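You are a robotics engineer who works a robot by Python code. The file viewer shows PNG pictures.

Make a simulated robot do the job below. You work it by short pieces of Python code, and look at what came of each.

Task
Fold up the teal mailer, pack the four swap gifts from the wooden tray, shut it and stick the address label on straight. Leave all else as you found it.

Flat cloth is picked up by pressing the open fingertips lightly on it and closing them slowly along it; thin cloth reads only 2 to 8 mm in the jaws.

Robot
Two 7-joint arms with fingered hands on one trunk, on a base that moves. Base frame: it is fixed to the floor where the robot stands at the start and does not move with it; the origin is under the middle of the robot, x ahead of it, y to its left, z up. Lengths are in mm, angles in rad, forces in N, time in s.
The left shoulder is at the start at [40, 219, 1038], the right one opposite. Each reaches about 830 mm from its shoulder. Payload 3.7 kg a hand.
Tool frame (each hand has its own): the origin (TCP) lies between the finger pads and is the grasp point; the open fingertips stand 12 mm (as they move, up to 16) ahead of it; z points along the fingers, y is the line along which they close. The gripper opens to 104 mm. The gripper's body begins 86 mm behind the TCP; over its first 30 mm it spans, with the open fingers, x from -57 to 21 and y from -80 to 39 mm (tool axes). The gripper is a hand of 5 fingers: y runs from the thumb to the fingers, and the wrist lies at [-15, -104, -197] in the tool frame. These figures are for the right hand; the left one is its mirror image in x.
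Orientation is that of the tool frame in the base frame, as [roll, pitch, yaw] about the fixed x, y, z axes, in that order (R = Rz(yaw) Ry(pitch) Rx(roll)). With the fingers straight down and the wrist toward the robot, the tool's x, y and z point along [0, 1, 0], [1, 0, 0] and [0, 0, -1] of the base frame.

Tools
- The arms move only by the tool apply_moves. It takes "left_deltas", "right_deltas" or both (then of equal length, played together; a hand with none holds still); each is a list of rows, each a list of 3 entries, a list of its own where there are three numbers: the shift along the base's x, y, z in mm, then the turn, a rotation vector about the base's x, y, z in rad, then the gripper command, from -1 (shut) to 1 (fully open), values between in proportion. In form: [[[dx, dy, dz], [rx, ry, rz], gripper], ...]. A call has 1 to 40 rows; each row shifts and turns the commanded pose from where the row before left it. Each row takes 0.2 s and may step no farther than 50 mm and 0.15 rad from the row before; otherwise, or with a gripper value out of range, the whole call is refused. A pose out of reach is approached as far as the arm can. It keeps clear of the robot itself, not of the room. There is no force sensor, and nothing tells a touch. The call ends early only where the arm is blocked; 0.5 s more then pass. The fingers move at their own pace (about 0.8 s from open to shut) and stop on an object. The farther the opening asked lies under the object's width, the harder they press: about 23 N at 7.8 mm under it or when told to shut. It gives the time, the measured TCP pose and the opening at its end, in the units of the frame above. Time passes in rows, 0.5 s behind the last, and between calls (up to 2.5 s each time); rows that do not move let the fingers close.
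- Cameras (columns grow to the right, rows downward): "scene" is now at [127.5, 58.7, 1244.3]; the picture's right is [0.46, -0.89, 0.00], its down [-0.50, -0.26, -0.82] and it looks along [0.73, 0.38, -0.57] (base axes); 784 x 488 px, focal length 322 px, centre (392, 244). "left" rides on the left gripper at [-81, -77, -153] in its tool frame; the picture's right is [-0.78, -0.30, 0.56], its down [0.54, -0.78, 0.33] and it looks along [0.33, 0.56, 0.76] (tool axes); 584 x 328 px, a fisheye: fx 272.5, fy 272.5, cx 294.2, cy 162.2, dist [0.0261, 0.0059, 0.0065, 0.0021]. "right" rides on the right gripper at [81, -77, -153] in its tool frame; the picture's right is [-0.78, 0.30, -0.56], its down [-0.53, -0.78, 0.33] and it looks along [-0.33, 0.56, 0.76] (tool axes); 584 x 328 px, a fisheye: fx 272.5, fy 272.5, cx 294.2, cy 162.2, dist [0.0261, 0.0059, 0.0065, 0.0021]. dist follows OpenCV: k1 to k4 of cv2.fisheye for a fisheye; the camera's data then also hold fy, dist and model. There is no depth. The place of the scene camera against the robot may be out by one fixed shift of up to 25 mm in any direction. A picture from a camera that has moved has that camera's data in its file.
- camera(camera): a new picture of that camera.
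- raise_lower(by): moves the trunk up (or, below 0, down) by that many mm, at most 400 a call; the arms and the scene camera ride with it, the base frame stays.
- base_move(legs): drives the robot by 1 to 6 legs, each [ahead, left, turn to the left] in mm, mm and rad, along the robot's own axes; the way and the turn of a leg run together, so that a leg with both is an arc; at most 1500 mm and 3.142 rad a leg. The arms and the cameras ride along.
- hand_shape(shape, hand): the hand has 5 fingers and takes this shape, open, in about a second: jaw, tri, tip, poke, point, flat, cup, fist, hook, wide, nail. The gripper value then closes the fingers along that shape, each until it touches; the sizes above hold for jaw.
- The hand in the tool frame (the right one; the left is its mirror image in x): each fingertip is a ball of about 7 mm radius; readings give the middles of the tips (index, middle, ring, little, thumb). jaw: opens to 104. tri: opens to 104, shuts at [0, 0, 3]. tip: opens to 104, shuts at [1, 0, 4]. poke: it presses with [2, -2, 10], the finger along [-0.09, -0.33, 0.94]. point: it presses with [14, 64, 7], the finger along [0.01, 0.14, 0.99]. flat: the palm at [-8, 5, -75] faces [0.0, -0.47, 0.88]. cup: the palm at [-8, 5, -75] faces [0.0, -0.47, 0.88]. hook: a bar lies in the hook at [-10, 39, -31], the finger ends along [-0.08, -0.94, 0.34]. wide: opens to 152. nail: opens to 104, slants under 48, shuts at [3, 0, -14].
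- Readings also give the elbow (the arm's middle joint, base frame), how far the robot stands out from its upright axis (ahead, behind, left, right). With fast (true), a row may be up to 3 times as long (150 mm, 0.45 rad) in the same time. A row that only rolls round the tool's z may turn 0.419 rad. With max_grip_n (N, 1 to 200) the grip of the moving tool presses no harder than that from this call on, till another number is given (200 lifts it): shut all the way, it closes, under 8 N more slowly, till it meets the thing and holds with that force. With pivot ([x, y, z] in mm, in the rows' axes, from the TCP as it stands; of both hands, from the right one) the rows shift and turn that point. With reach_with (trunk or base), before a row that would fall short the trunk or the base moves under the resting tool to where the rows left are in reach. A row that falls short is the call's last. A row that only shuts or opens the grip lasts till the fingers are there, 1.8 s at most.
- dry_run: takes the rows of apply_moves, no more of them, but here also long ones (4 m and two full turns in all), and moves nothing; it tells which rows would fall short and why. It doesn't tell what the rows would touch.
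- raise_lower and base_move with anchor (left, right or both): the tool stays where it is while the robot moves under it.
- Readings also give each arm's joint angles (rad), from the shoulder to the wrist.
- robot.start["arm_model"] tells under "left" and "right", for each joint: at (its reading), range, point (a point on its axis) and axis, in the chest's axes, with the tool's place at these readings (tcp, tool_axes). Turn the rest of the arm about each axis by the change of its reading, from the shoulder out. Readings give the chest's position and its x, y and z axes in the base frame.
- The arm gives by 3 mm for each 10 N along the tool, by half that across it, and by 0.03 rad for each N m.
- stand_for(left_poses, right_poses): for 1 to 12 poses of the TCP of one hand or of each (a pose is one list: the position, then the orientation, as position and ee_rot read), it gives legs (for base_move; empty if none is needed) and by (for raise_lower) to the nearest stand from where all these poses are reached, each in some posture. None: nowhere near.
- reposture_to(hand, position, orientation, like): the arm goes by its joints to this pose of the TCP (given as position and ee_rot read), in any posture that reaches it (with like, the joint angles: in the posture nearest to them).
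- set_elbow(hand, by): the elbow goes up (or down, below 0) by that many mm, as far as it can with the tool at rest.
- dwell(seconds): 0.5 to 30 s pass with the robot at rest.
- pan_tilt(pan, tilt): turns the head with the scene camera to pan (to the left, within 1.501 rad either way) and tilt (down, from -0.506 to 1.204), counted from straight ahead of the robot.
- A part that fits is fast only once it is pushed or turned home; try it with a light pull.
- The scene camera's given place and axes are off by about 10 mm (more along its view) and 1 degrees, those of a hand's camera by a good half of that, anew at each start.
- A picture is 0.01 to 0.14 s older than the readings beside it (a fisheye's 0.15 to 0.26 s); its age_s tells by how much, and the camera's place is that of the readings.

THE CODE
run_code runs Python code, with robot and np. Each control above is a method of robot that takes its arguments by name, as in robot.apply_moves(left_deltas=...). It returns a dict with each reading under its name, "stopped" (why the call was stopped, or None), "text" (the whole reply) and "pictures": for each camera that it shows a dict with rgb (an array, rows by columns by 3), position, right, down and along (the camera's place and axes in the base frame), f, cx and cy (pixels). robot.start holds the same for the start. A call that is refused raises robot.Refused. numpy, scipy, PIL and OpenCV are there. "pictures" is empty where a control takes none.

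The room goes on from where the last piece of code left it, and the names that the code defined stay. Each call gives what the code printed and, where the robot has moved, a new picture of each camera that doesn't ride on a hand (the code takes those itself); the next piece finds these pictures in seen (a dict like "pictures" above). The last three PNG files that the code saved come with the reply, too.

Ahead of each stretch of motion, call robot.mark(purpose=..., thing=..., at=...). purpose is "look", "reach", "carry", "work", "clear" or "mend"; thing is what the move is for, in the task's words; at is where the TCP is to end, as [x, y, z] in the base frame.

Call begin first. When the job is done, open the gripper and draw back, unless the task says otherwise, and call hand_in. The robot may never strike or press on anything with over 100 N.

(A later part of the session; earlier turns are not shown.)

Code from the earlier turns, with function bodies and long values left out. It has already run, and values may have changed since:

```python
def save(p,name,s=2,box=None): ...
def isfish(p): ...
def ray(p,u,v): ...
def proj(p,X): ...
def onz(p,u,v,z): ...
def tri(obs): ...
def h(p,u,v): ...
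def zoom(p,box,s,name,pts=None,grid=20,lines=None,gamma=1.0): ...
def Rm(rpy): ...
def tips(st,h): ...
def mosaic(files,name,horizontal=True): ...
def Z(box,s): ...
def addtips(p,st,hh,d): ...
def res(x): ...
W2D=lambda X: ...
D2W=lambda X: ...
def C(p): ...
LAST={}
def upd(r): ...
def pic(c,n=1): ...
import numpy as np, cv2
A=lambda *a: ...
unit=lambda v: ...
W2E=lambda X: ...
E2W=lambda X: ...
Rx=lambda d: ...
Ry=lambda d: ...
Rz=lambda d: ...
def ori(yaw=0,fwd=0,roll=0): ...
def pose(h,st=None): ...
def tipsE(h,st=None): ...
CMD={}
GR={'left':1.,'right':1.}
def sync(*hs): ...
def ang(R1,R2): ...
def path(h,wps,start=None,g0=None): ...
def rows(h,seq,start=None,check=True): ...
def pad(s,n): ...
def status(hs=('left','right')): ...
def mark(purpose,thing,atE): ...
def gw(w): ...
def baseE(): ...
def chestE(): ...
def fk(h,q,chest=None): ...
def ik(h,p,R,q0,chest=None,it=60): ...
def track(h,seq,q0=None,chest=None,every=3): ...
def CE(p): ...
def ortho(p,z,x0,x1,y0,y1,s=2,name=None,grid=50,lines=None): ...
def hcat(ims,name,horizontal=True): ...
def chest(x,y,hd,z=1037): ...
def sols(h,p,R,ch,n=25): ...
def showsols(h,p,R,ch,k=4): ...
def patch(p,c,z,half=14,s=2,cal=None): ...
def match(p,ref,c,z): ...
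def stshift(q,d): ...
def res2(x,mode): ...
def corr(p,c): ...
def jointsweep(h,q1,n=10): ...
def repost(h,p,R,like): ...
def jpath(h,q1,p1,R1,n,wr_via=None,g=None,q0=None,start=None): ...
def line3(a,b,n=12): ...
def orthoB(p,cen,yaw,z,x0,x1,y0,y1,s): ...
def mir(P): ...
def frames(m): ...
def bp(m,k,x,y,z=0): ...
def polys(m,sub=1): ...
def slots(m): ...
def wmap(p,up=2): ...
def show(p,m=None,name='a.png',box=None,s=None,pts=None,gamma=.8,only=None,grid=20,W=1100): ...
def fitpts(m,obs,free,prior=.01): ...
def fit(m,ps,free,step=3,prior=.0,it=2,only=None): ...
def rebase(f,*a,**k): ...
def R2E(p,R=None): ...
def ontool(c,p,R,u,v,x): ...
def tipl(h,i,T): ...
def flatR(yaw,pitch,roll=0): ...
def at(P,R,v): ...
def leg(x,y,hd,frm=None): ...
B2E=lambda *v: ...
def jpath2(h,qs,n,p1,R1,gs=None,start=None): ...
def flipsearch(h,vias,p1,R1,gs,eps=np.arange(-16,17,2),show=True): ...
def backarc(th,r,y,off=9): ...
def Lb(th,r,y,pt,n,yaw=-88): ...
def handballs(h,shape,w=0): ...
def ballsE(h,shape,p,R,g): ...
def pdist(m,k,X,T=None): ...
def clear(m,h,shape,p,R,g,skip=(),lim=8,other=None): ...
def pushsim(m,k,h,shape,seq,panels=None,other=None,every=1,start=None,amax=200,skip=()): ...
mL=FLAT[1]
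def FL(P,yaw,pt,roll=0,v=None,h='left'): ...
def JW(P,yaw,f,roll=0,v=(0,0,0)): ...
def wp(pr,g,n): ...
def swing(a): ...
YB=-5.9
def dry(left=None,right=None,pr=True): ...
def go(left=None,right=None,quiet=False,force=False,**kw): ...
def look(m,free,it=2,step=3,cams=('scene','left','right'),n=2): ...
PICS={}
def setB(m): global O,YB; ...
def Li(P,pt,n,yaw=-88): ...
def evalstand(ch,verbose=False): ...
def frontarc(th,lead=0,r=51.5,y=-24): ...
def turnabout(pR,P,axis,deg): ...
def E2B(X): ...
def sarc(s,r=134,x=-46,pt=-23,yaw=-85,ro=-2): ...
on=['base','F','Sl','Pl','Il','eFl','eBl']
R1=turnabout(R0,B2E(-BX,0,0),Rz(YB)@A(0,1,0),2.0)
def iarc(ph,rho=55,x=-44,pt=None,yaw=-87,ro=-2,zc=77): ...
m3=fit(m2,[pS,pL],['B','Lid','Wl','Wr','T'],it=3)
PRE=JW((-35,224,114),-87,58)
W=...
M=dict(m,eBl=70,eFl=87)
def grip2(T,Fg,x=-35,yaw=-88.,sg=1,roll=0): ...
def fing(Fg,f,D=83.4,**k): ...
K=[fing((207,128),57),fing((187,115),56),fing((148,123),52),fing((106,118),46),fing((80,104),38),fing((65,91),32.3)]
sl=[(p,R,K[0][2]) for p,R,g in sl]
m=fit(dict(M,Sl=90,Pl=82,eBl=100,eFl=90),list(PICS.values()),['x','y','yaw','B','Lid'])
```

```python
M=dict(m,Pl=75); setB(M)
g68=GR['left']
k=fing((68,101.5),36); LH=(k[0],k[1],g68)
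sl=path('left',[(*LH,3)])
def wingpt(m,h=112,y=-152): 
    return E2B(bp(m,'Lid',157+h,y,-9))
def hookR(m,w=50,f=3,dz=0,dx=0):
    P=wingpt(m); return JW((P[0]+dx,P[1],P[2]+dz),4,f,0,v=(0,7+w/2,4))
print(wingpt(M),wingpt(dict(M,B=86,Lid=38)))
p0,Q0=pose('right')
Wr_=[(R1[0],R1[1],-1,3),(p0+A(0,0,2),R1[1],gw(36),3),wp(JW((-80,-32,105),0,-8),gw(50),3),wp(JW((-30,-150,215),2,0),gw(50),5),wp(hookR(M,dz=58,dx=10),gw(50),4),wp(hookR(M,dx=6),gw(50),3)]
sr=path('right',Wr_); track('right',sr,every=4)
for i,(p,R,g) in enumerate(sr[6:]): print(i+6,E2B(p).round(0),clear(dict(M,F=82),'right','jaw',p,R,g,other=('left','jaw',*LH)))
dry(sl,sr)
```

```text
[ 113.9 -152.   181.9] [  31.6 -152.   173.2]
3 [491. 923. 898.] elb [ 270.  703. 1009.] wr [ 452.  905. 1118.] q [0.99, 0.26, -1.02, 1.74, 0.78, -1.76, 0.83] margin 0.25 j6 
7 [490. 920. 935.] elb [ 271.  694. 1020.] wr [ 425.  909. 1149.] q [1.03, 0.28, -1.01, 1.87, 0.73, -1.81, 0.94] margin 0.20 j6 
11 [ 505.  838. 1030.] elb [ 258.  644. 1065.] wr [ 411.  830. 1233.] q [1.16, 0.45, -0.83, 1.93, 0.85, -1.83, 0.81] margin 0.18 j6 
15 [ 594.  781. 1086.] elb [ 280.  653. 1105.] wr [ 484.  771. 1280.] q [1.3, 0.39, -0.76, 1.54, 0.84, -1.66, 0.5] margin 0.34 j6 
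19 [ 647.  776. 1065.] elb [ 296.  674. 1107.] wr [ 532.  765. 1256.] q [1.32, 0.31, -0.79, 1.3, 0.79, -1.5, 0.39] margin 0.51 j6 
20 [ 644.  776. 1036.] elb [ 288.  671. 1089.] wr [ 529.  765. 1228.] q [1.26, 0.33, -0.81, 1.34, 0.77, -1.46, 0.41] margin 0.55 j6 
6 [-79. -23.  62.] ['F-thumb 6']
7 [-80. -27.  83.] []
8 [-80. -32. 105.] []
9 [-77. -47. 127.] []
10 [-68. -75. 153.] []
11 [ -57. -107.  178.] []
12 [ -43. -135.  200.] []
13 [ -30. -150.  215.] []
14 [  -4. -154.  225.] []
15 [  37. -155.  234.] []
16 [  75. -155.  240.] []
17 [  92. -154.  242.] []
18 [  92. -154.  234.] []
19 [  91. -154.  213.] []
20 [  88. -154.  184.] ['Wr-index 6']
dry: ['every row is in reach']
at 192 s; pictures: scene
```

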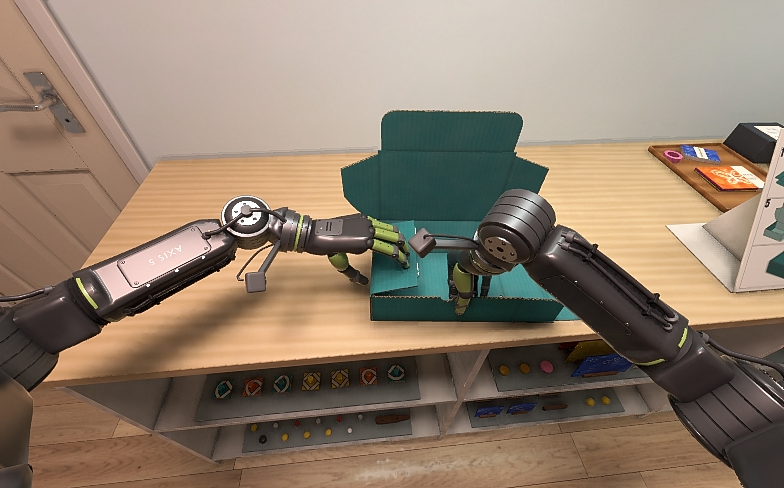

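```python
mark('reach','teal mailer: back wall and lid',sr[-1][0])
go(sl,sr)
look(M,[])
print(E2B(tipsE('left')).round(1))
m=fit(dict(M,F=81),list(PICS.values()),['x','y','yaw','B','Lid','F'])
show(PICS['scene'],m,'a.png',box=(330,100,600,340),grid=10); show(PICS['left'],m,'b.png',box=(100,0,500,300),only=on,grid=0); show(PICS['right'],m,'c.png',box=(0,0,584,328),grid=0)
```

```text
left at [ 547.6 1044.4  932.5] err [-1.3 -0.4  0.4] rot err [-0.2 -0.  -0. ] w 69.0 elbow [ 379. 1466. 1039.] q [0.73, 0.99, -0.89, 1.73, -0.84, 0.78, 1.86]
right at [ 641.9  776.9 1034. ] err [-2.1  0.7 -2.2] rot err [-0.2 -0.  -0.1] w 48.9 elbow [ 284.  657. 1103.] q [1.3, 0.38, -0.92, 1.37, 0.84, -1.42, 0.48]
[[-40.7  67.  101.3]
 [-22.5  67.9 101.5]
 [ -6.6  69.5 104.8]
 [  7.7  77.8 115.2]
 [-36.9 133.9  53. ]]
{'x': 573.4, 'y': 927.6, 'yaw': -4.0, 'B': 68.3, 'Lid': 24.3, 'F': 83.5}
a.png box (330, 100, 600, 340) s 3.7
b.png box (100, 0, 500, 300) s 2.8
c.png box (0, 0, 584, 328) s 1.9
at 198 s; pictures: scene, a.png, b.png, c.png
```

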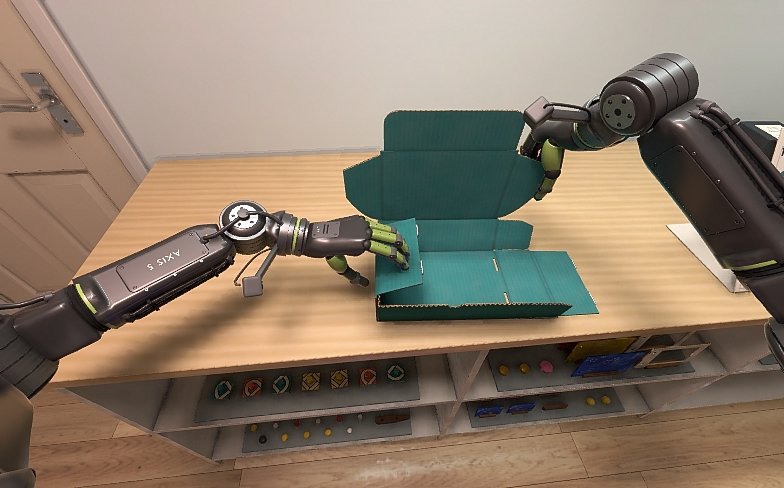

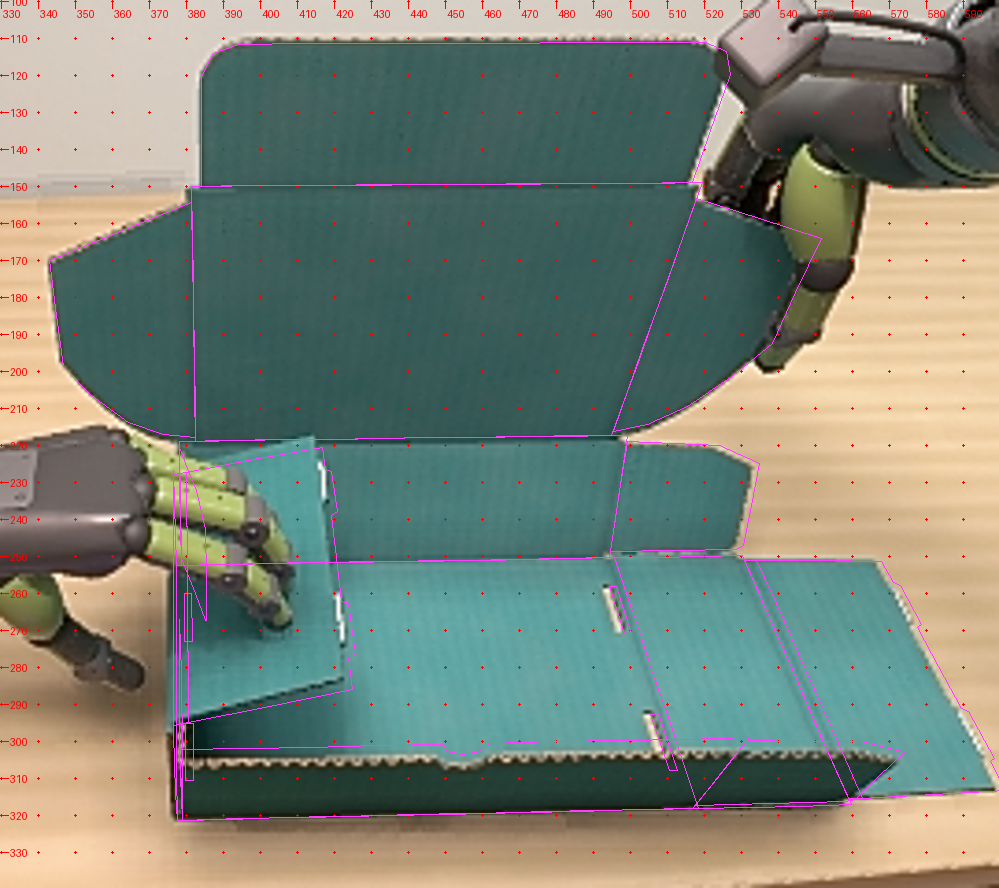

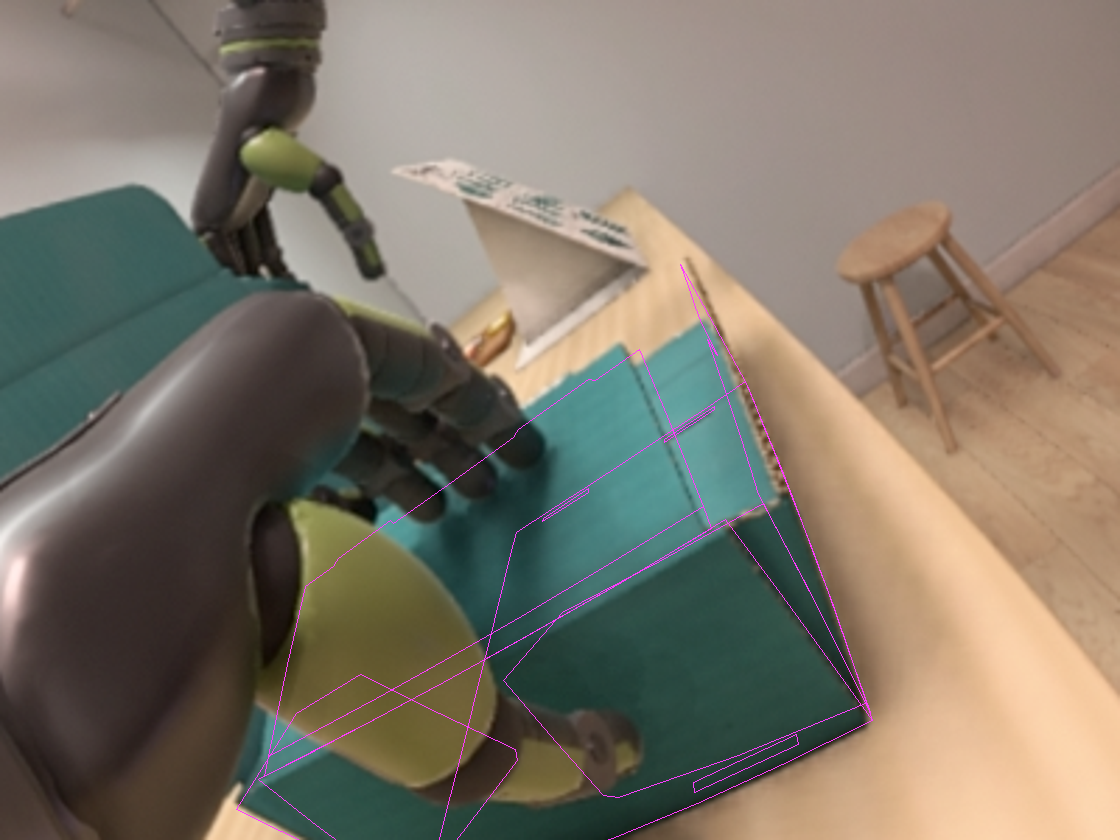

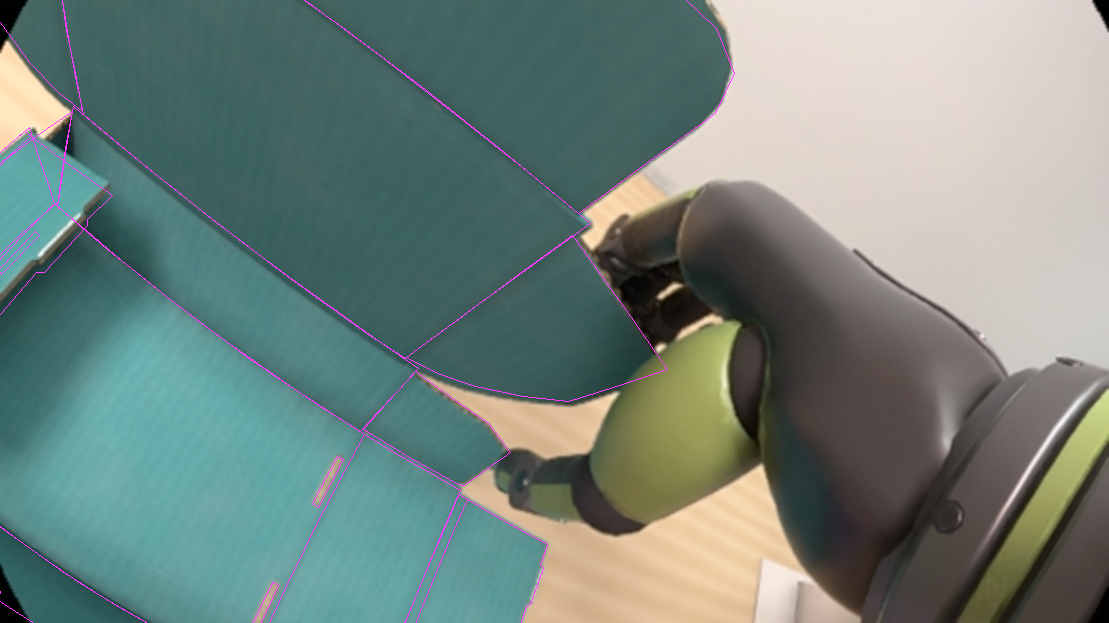

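```python
pS,pL,pR=PICS['scene'],PICS['left'],PICS['right']
sS=3.7
obs=[(pS,'Il',75.5,281,330+312/sS,100+437/sS),(pS,'Il',-75.5,281,330+344/sS,100+678/sS),(pL,'Il',-75.5,281,100+622/2.8,345/2.8),(pR,'Il',75.5,281,106/1.9,182/1.9),
     (pL,'Sl',-81.5,201.5,100+724/2.8,528/2.8),(pL,'F',-156.5,123.5,100+783/2.8,498/2.8),(pS,'F',-156.5,123.5,330+178/sS,100+762/sS),(pL,'base',-81.5,126.3,100+868/2.8,719/2.8),
     (pS,'base',-43,-120,330+656/sS,100+738/sS),(pS,'base',43,-120,330+615/sS,100+606/sS),(pR,'base',43,-120,328/1.9,482/1.9),(pS,'Ir',75.5,-281,330+878/sS,100+562/sS),(pR,'Ir',75.5,-281,546/1.9,543/1.9)]
m2=fitpts(m,obs,['x','y','yaw','Sl','Pl','F'])
M=dict(m2); setB(M)
print(E2B(tipsE('left')).round(1),E2B(tipsE('right')).round(1))
print(pdist(M,'Il',tipsE('left'))[0].round(1),pdist(M,'Sl',tipsE('left'))[0].round(1),pdist(M,'Wr',tipsE('right'))[0].round(1))
```

```text
{'x': 574.4, 'y': 928.7, 'yaw': -4.1, 'Sl': 88.7, 'Pl': 72.3, 'F': 78.9} res [ 0.5  0.  -0.7  0.3  1.2 -1.2 -0.   0.  -1.1  0.5 -1.1 -3.4 -0.8 -0.8  0.3  2.2  0.9  0.2  0.5  0.4 -1.  -1.2  0.2 -0.6  0.2  0. ]
[[-41.6  77.8 101.3]
 [-23.4  78.2 101.5]
 [ -7.5  79.3 104.8]
 [  7.1  87.1 115.2]
 [-35.8 144.5  53. ]] [[ 110.  -139.9  179.3]
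 [ 110.9 -155.9  179.2]
 [ 111.5 -173.7  184.3]
 [ 114.1 -187.1  196. ]
 [  44.8 -147.7  177.4]]
[ 6.3  6.6 10.1 22.6 33.1] [56.5 56.2 56.8 57.  15. ] [ 3.5  4.4  5.3 10.5 59.7]
at 198 s; pictures: none, as the robot has not moved
```

```python
def hookR(m,w=50,f=3,dz=0,dx=0):
    P=wingpt(m,y=-148); return JW((P[0]+dx,P[1],P[2]+dz),3,f,0,v=(0,7+w/2,4))
sr=path('right',[wp(hookR(dict(M,B=b,Lid=l),dz=-2),gw(50),n) for b,l,n in((77,31,3),(87,38.5,4))])
k=fing((66,85),24.5); 
sl=path('left',[(*LH,6),(k[0],k[1],g68,4)])
print(clear(dict(M,B=87,Lid=38.5,Sl=90,Pl=90),'left','jaw',*sl[-1],other=('right','jaw',*sr[-1])))
mark('work','teal mailer: back wall upright, left inner wall down',sl[-1][0])
go(sl,sr)
look(M,[])
print(E2B(tipsE('left')).round(1))
m=fit(dict(M,B=87,Lid=38,Pl=89),list(PICS.values()),['x','y','yaw','B','Lid'])
show(PICS['scene'],m,'a.png',box=(330,100,600,340),grid=10); show(PICS['left'],m,'b.png',box=(100,0,500,300),only=on,grid=0); show(PICS['right'],m,'c.png',box=(0,0,584,328),grid=0)
```

```text
['Lid-palm 6', 'Wl-palm -7', 'Sl-thumb 7', 'Il-index 1']
left at [ 547.4 1035.9  924.5] err [-0.9  0.   1.4] rot err [-0.3 -0.   0. ] w 69.0 elbow [ 399. 1458. 1066.] q [0.92, 0.99, -1.07, 1.79, -1.11, 0.74, 2.19]
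right at [ 558.2  781.  1023.7] err [-1.1  1.3 -0.4] rot err [-0.2 -0.  -0.3] w 49.9 elbow [ 237.  618. 1076.] q [1.18, 0.57, -0.87, 1.79, 0.86, -1.54, 0.63]
[[-39.9  65.7  85.8]
 [-21.7  66.6  86.1]
 [ -5.9  67.6  89.5]
 [  8.5  73.6 101.3]
 [-36.5 140.7  51.6]]
{'x': 566.7, 'y': 926.6, 'yaw': -9.0, 'B': 87.4, 'Lid': 29.7}
a.png box (330, 100, 600, 340) s 3.7
b.png box (100, 0, 500, 300) s 2.8
c.png box (0, 0, 584, 328) s 1.9
at 200 s; pictures: scene, a.png, b.png, c.png
```

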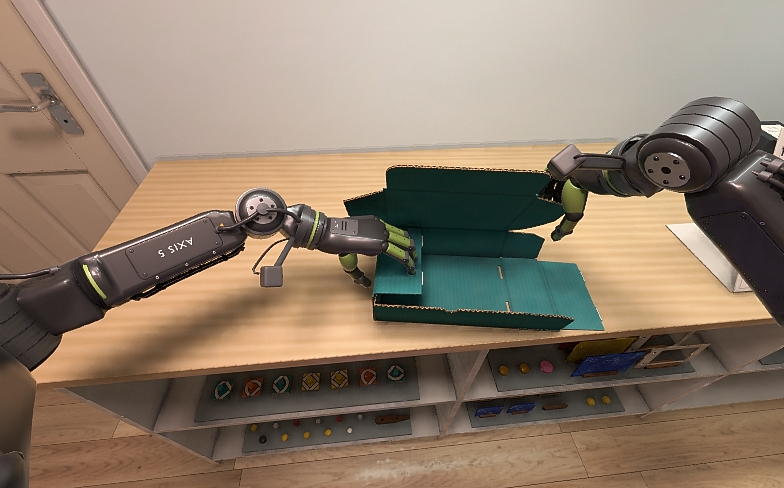

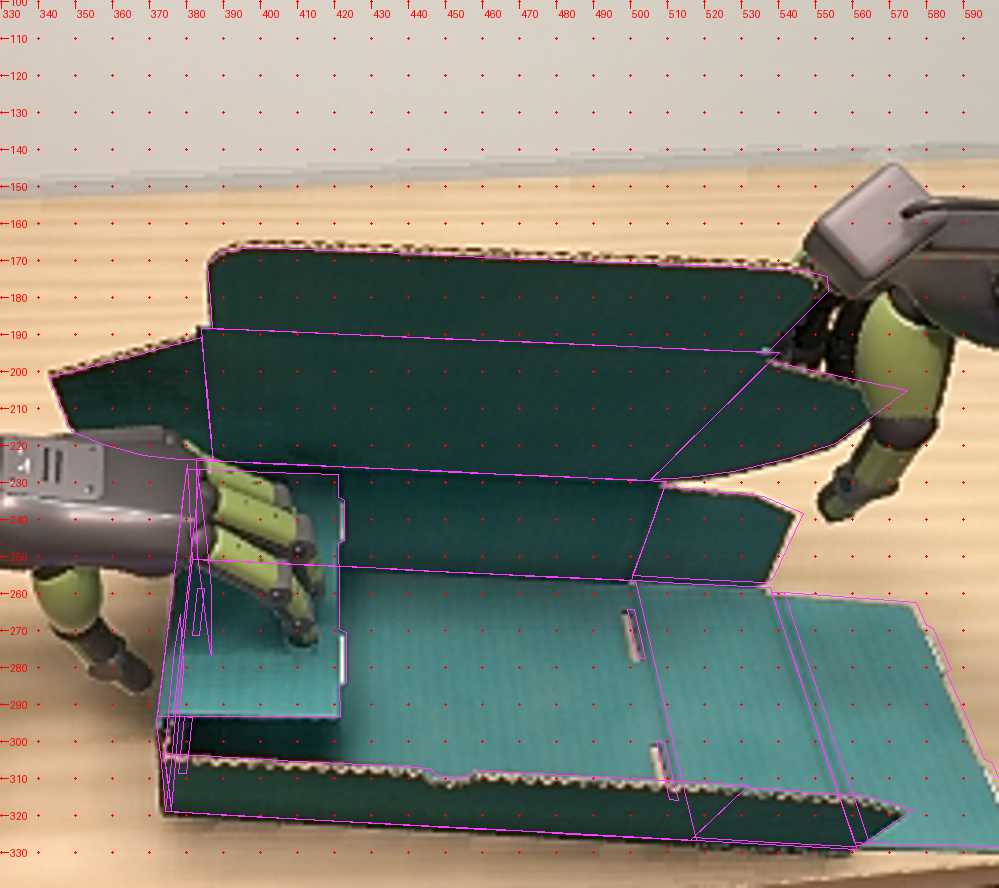

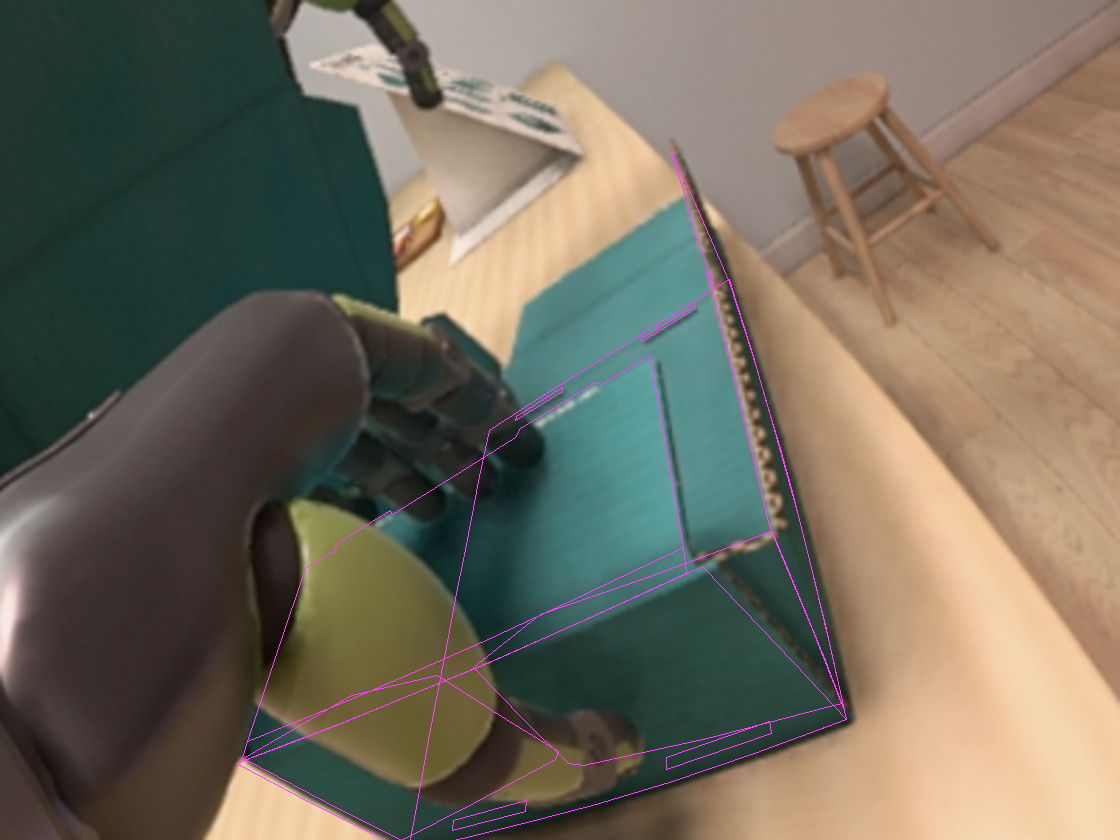

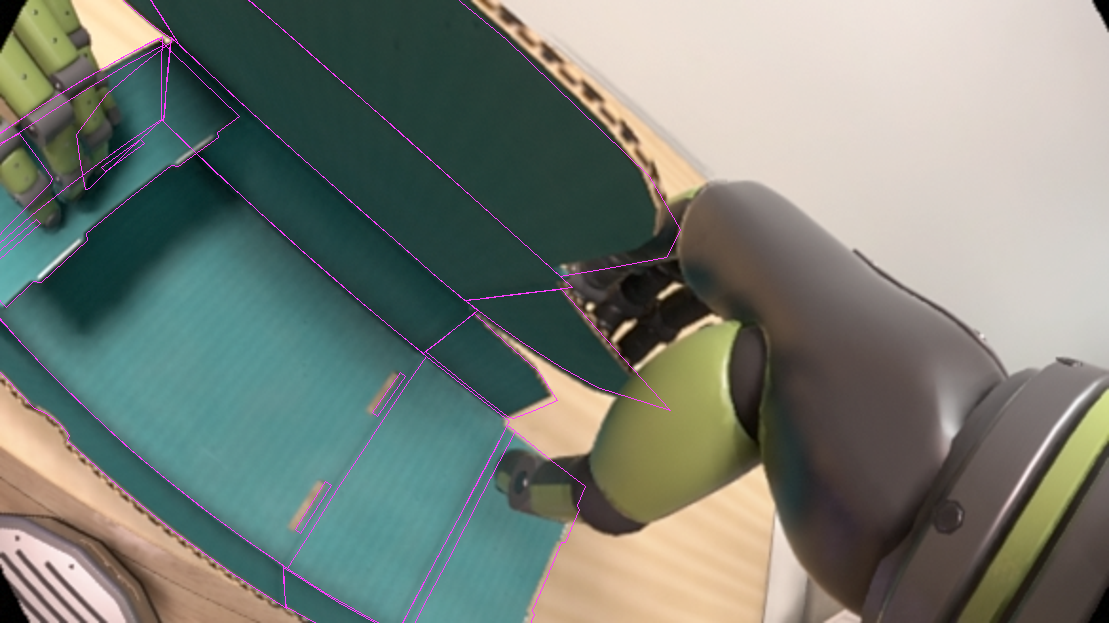

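```python
M=dict(m,y=927.2); setB(M); print(E2B(tipsE('left')).round(1))
ks=[fing((60,74),19.5,x=-39),fing((55.5,60),10.5,x=-41)]
sl=path('left',[(k[0],k[1],g68,3) for k in ks])
print(clear(dict(M,Sl=90,Pl=95,Il=17),'left','jaw',*sl[-1]))
mark('work','teal mailer: roll the left inner wall down',sl[-1][0])
go(sl)
look(M,[])
print(E2B(tipsE('left')).round(1))
m=fit(dict(M,Pl=95,Il=17,Sl=90),list(PICS.values()),['x','y','yaw','B','Lid'])
show(PICS['scene'],m,'a.png',box=(330,180,480,340),grid=10,only=on); show(PICS['left'],m,'b.png',box=(100,0,500,300),only=on,grid=0); show(PICS['right'],m,'c.png',box=(0,0,260,240),grid=0,only=on)
```

```text
[[-38.   64.7  85.8]
 [-20.   67.2  86.1]
 [ -4.2  69.5  89.5]
 [  9.6  76.7 101.3]
 [-41.1 139.8  51.6]]
['eFl-thumb 5', 'Sl-thumb 2', 'Il-middle 1']
left at [ 543.5 1029.1  911.4] err [0.8 0.2 3.5] rot err [-0.4  0.2  0.1] w 69.0 elbow [ 428. 1422. 1080.] q [1.1, 0.88, -1.21, 1.75, -1.33, 0.92, 2.4]
[[-44.1  55.7  63. ]
 [-25.9  56.5  63.2]
 [-10.   56.6  66.6]
 [  4.6  59.7  79.3]
 [-41.  136.7  47.8]]
{'x': 567.7, 'y': 926.6, 'yaw': -9.4, 'B': 87.4, 'Lid': 29.8}
a.png box (330, 180, 480, 340) s 5.5
b.png box (100, 0, 500, 300) s 2.8
c.png box (0, 0, 260, 240) s 3.7
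at 202 s; pictures: scene, a.png, b.png, c.png
```

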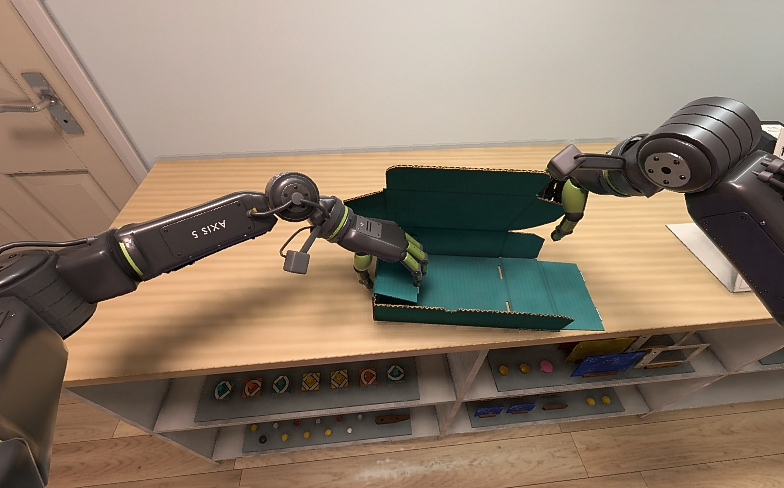

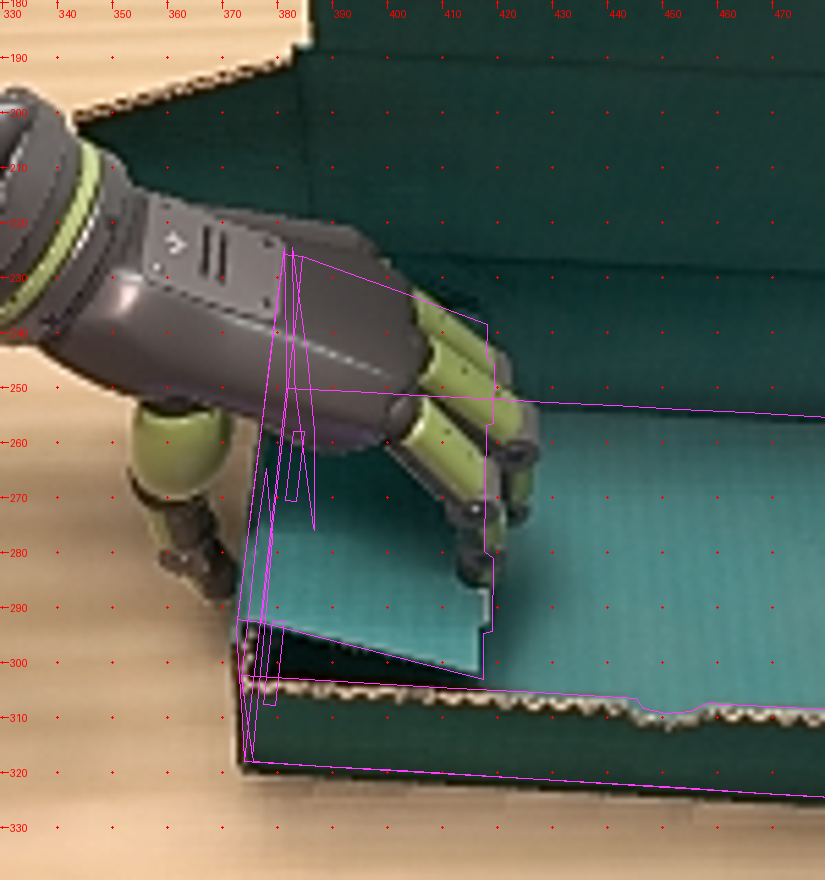

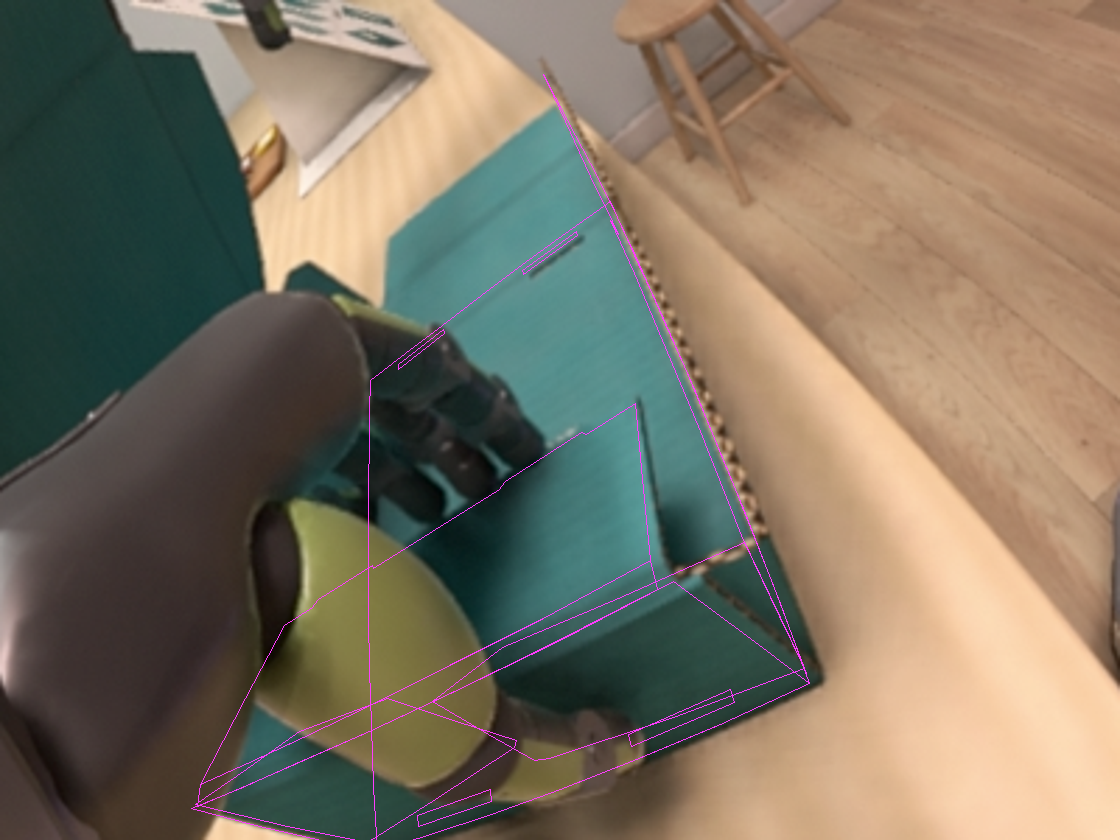

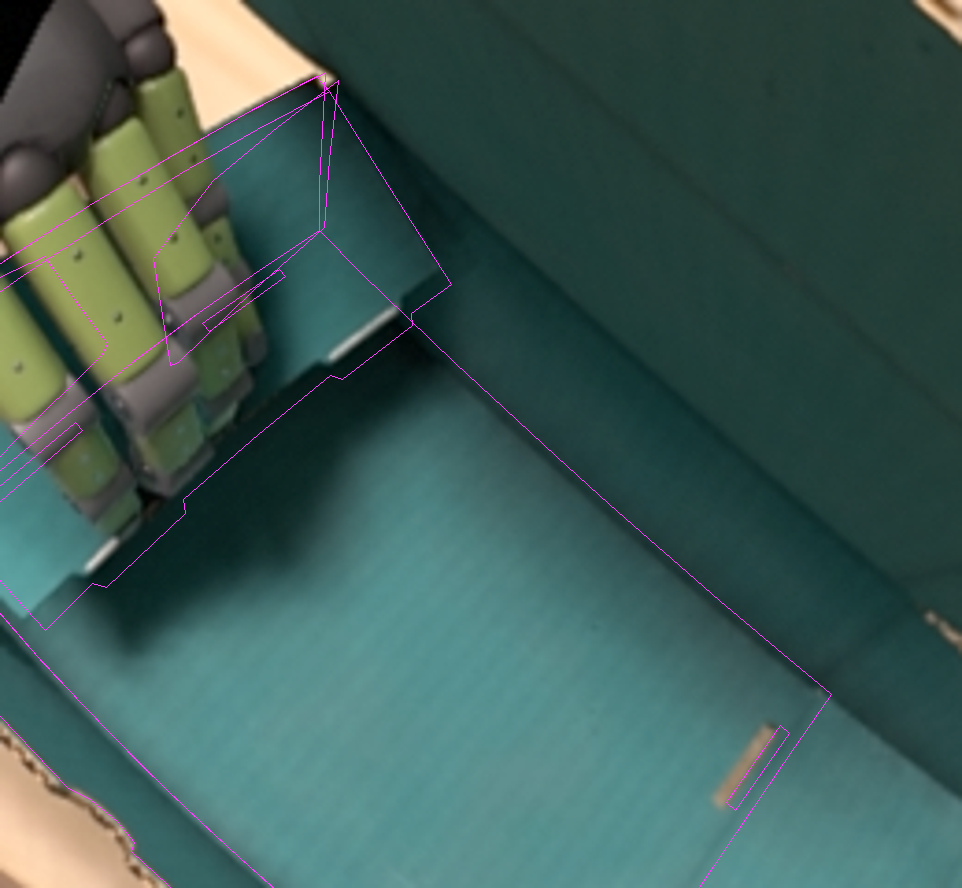

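```python
M=dict(m,x=566,y=928,yaw=-9.2); setB(M)
def fold(ph,rho,zt,x=-41,yt=135.5,**k):
    t=np.radians(ph); Fg=(119.3-rho*np.sin(t)+9*np.cos(t),75.2+rho*np.cos(t)+9*np.sin(t)); return grip2((yt,zt),Fg,x=x,**k)
p0,Q0=CMD['right']; print(E2B(p0))
PUSH=lambda x,z=57,y=-5: JW((x,y,z),4,38,0,v=(0,0,3))
sr=path('right',[(p0+Rz(YB)@A(14,-8,40),Q0,gw(50),3),wp(JW((-30,-185,222),3,8),gw(30),3),wp(JW((-125,-110,165),4,26),-1,4),wp(PUSH(-128,66),-1,5)])
sl=path('left',[(*fold(122,62,45),2),(*fold(132,59,42),2)])
track('right',sr,every=4); track('left',sl,every=4)
for i,(p,R,g) in enumerate(sr): print(i,E2B(p).round(0),clear(M,'right','jaw',p,R,g,other=('left','jaw',*sl[-1])))
print([round((s[2]+1)*52,1) for s in sl])
```

```text
[  17.1 -147.4  172.1]
3 [ 560.  763. 1069.] elb [ 241.  607. 1097.] wr [ 439.  754. 1257.] q [1.25, 0.58, -0.83, 1.77, 0.9, -1.59, 0.61] margin 0.42 j6 
7 [ 455.  784. 1054.] elb [ 163.  568. 1066.] wr [ 297.  785. 1212.] q [1.03, 0.82, -0.77, 2.37, 0.72, -1.6, 0.94] margin 0.14 j4 
8 [ 434.  813. 1035.] elb [ 159.  575. 1046.] wr [ 271.  812. 1180.] q [0.95, 0.8, -0.85, 2.49, 0.53, -1.63, 1.04] margin 0.02 j4 ERR 0.05
9 [ 425.  839. 1017.] elb [ 160.  587. 1024.] wr [ 270.  833. 1141.] q [0.87, 0.75, -0.97, 2.49, 0.28, -1.65, 1.1] margin 0.02 j4 ERR 0.20
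10 [ 425.  861. 1000.] elb [ 167.  603. 1004.] wr [ 265.  858. 1113.] q [0.83, 0.69, -1.08, 2.49, 0.09, -1.66, 1.12] margin 0.02 j4 ERR 0.20
11 [426. 882. 982.] elb [171. 620. 985.] wr [ 253.  883. 1088.] q [0.78, 0.62, -1.2, 2.49, -0.1, -1.66, 1.14] margin 0.02 j4 ERR 0.15
12 [428. 903. 962.] elb [172. 638. 967.] wr [ 237.  906. 1066.] q [0.73, 0.56, -1.3, 2.49, -0.28, -1.64, 1.17] margin 0.02 j4 ERR 0.05
14 [437. 944. 920.] elb [169. 671. 937.] wr [ 233.  947. 1011.] q [0.64, 0.46, -1.46, 2.35, -0.57, -1.57, 1.25] margin 0.16 j4 
3 [ 543. 1035.  898.] elb [ 444. 1406. 1091.] wr [ 571. 1141. 1093.] q [1.18, 0.84, -1.3, 1.75, -1.47, 1.02, 2.53] margin 0.47 j7 
0 [  26. -148.  189.] []
1 [  30. -151.  203.] []
2 [  31. -155.  212.] []
3 [  20. -164.  217.] []
4 [  -5. -177.  221.] []
5 [ -30. -185.  222.] []
6 [ -56. -179.  216.] []
7 [ -86. -160.  202.] []
8 [-112. -134.  183.] []
9 [-125. -110.  165.] []
10 [-128.  -89.  148.] []
11 [-131.  -68.  130.] []
12 [-133.  -47.  110.] []
13 [-132.  -26.   90.] []
14 [-130.   -5.   68.] []
[63.6, 58.7, 54.9, 51.1]
at 202 s; pictures: none, as the robot has not moved
```

```python
STR=lambda x,z,y=-22,f=-4: JW((x,y,z),2,f,0)
sr=path('right',[(p0+Rz(YB)@A(12,-6,40),Q0,gw(50),3),wp(JW((-25,-175,222),3,2),gw(50),3),wp(JW((-80,-110,175),2,-2),gw(44),3),wp(STR(-90,100,-26),gw(44),4),wp(STR(-88,56),gw(44),3)])
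track('right',sr,every=4)
for i,(p,R,g) in enumerate(sr): 
    c=clear(M,'right','jaw',p,R,g,other=('left','jaw',*sl[-1]))
    if c: print(i,E2B(p).round(0),c)
mark('reach','teal mailer: front wall',sr[-1][0])
go(sl,sr)
look(M,[])
print(LAST['left_fingertips'],E2B(tipsE('left')).round(1))
m=fit(dict(M,Pl=90,Il=42,Sl=90,B=80),list(PICS.values()),['x','y','yaw','B','Lid'])
show(PICS['scene'],m,'a.png',box=(330,180,520,340),grid=10,only=on); show(PICS['left'],m,'b.png',box=(100,0,500,300),only=on,grid=0); show(PICS['right'],m,'c.png',box=(0,0,300,170),grid=0,only=on)
```

```text
3 [ 559.  767. 1069.] elb [ 247.  612. 1101.] wr [ 445.  758. 1261.] q [1.27, 0.56, -0.84, 1.74, 0.91, -1.62, 0.61] margin 0.39 j6 
7 [ 477.  803. 1047.] elb [ 229.  601. 1087.] wr [ 374.  801. 1245.] q [1.2, 0.62, -0.85, 2.08, 0.94, -1.8, 0.9] margin 0.20 j6 
11 [472. 907. 970.] elb [ 270.  661. 1048.] wr [ 379.  903. 1173.] q [1.12, 0.38, -1.08, 2.08, 0.73, -1.83, 1.13] margin 0.17 j6 
15 [476. 920. 908.] elb [ 257.  671. 1015.] wr [ 384.  917. 1112.] q [1.0, 0.36, -1.17, 2.02, 0.59, -1.73, 1.14] margin 0.28 j6 
left at [ 543.2 1032.2  908.7] err [ 0.2 -2.9 11. ] rot err [-1.8 -0.3  0.2] w 62.3 elbow [ 443. 1409. 1091.] q [1.19, 0.84, -1.28, 1.76, -1.45, 1.01, 2.53]
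right at [475.2 921.1 907.9] err [-0.4  0.7 -0.1] rot err [ 0.2 -0.1 -0.1] w 44.1 elbow [ 257.  663. 1032.] q [1.07, 0.39, -1.23, 2.03, 0.64, -1.69, 1.19]
[[-5.6, 40.6, 4.3], [11.1, 42.7, 3.5], [26.5, 36.8, 0.8], [41.8, 37.0, -13.0], [-0.6, -36.4, 2.4]] [[-43.2  58.3  54.5]
 [-26.4  56.8  55.6]
 [-11.3  63.5  58.1]
 [  3.8  64.6  72. ]
 [-41.2 135.4  52.4]]
{'x': 566.1, 'y': 927.0, 'yaw': -9.0, 'B': 83.3, 'Lid': 27.7}
a.png box (330, 180, 520, 340) s 5.5
b.png box (100, 0, 500, 300) s 2.8
c.png box (0, 0, 300, 170) s 3.7
at 206 s; pictures: scene, a.png, b.png, c.png
```

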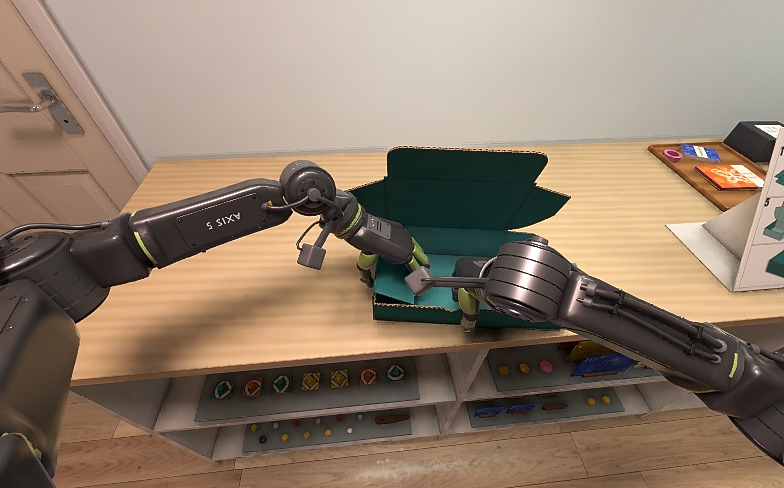

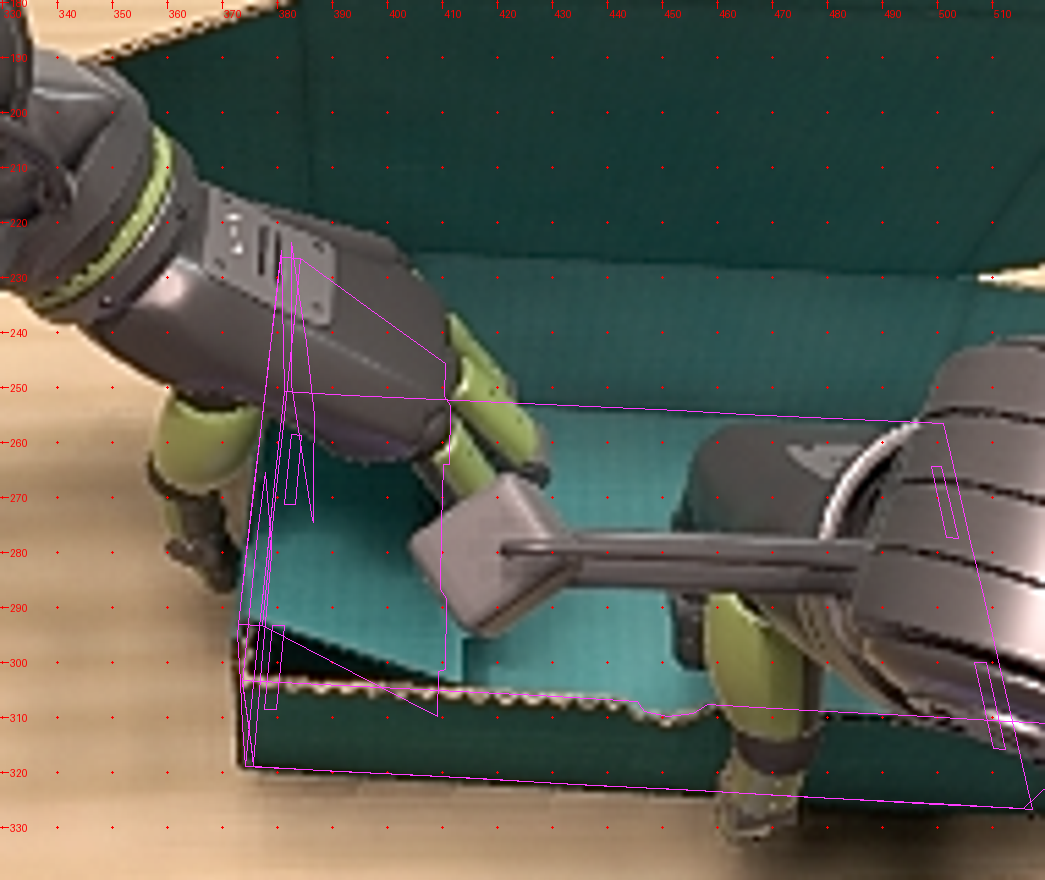

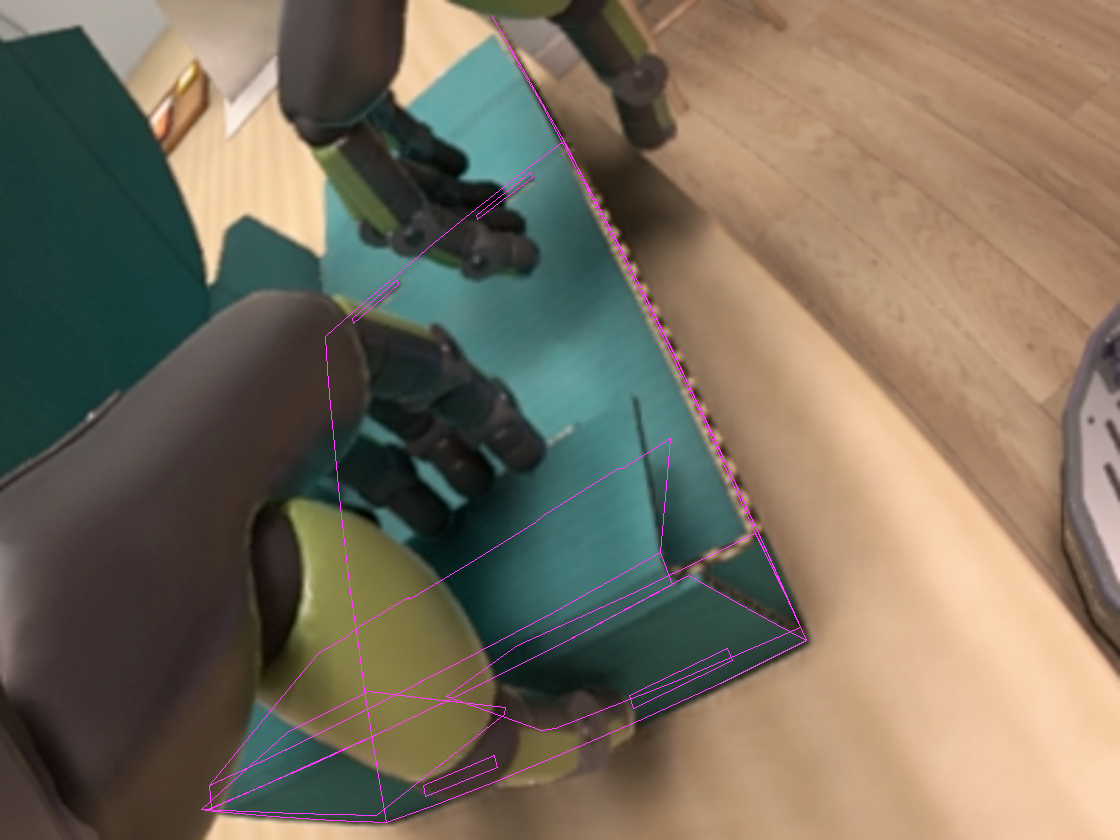

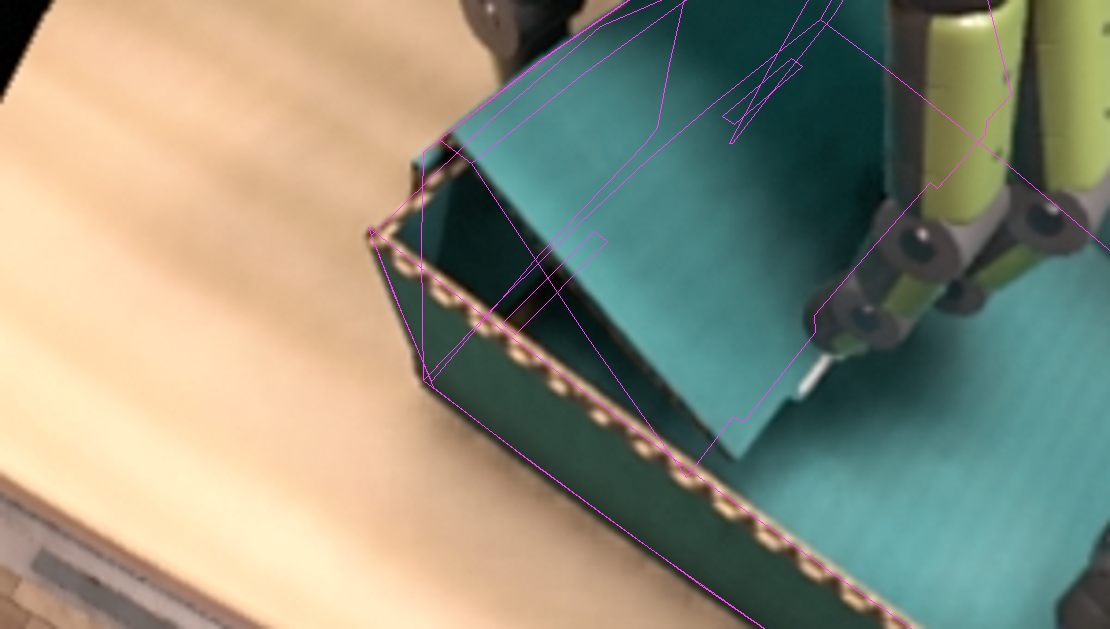

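```python
pS,pL,pR=PICS['scene'],PICS['left'],PICS['right']
obs=[(pR,'Il',-75.5,281,736/3.7,458/3.7),(pL,'Il',-75.5,281,100+636/2.8,398/2.8),(pS,'Il',-75.5,281,330+463/5.5,180+682/5.5)]
for pl in (60,90,120):
    mm=fitpts(dict(m,Pl=pl,Il=120-pl),obs,['Il']); 
    print(pdist(mm,'Il',tipsE('left'))[0].round(1))
mm=fitpts(dict(m,Pl=100,Il=20),obs,['Il','Pl'])
show(pR,None,'a.png',box=(92,10,162,80),grid=0,gamma=.55)
show(pR,mm,'b.png',box=(92,10,162,80),grid=10,gamma=.55,only=['Sl','Pl','Il','eFl','F'])
show(pL,None,'c.png',box=(315,175,385,235),grid=0,gamma=.55)
```

```text
{'Il': 60.8} res [-0.3  3.1 -0.1 -0.7 -0.2  1.4]
[ 8.4 10.   8.9 20.3 30.9]
{'Il': 29.9} res [ 0.6  5.9  0.9 -0.8  0.6  2.2]
[ 9.9 11.6 10.5 22.1 28.6]
{'Il': -2.6} res [ 1.   6.8  1.1 -0.9  0.9  2.5]
[10.7 12.4 11.6 23.5 25.2]
{'Il': 79.2, 'Pl': 41.3} res [-1.   0.8 -1.  -0.7 -0.9  0.6]
a.png box (92, 10, 162, 80) s 12.6
b.png box (92, 10, 162, 80) s 12.6
c.png box (315, 175, 385, 235) s 14.7
at 206 s; pictures: a.png, b.png, c.png
```

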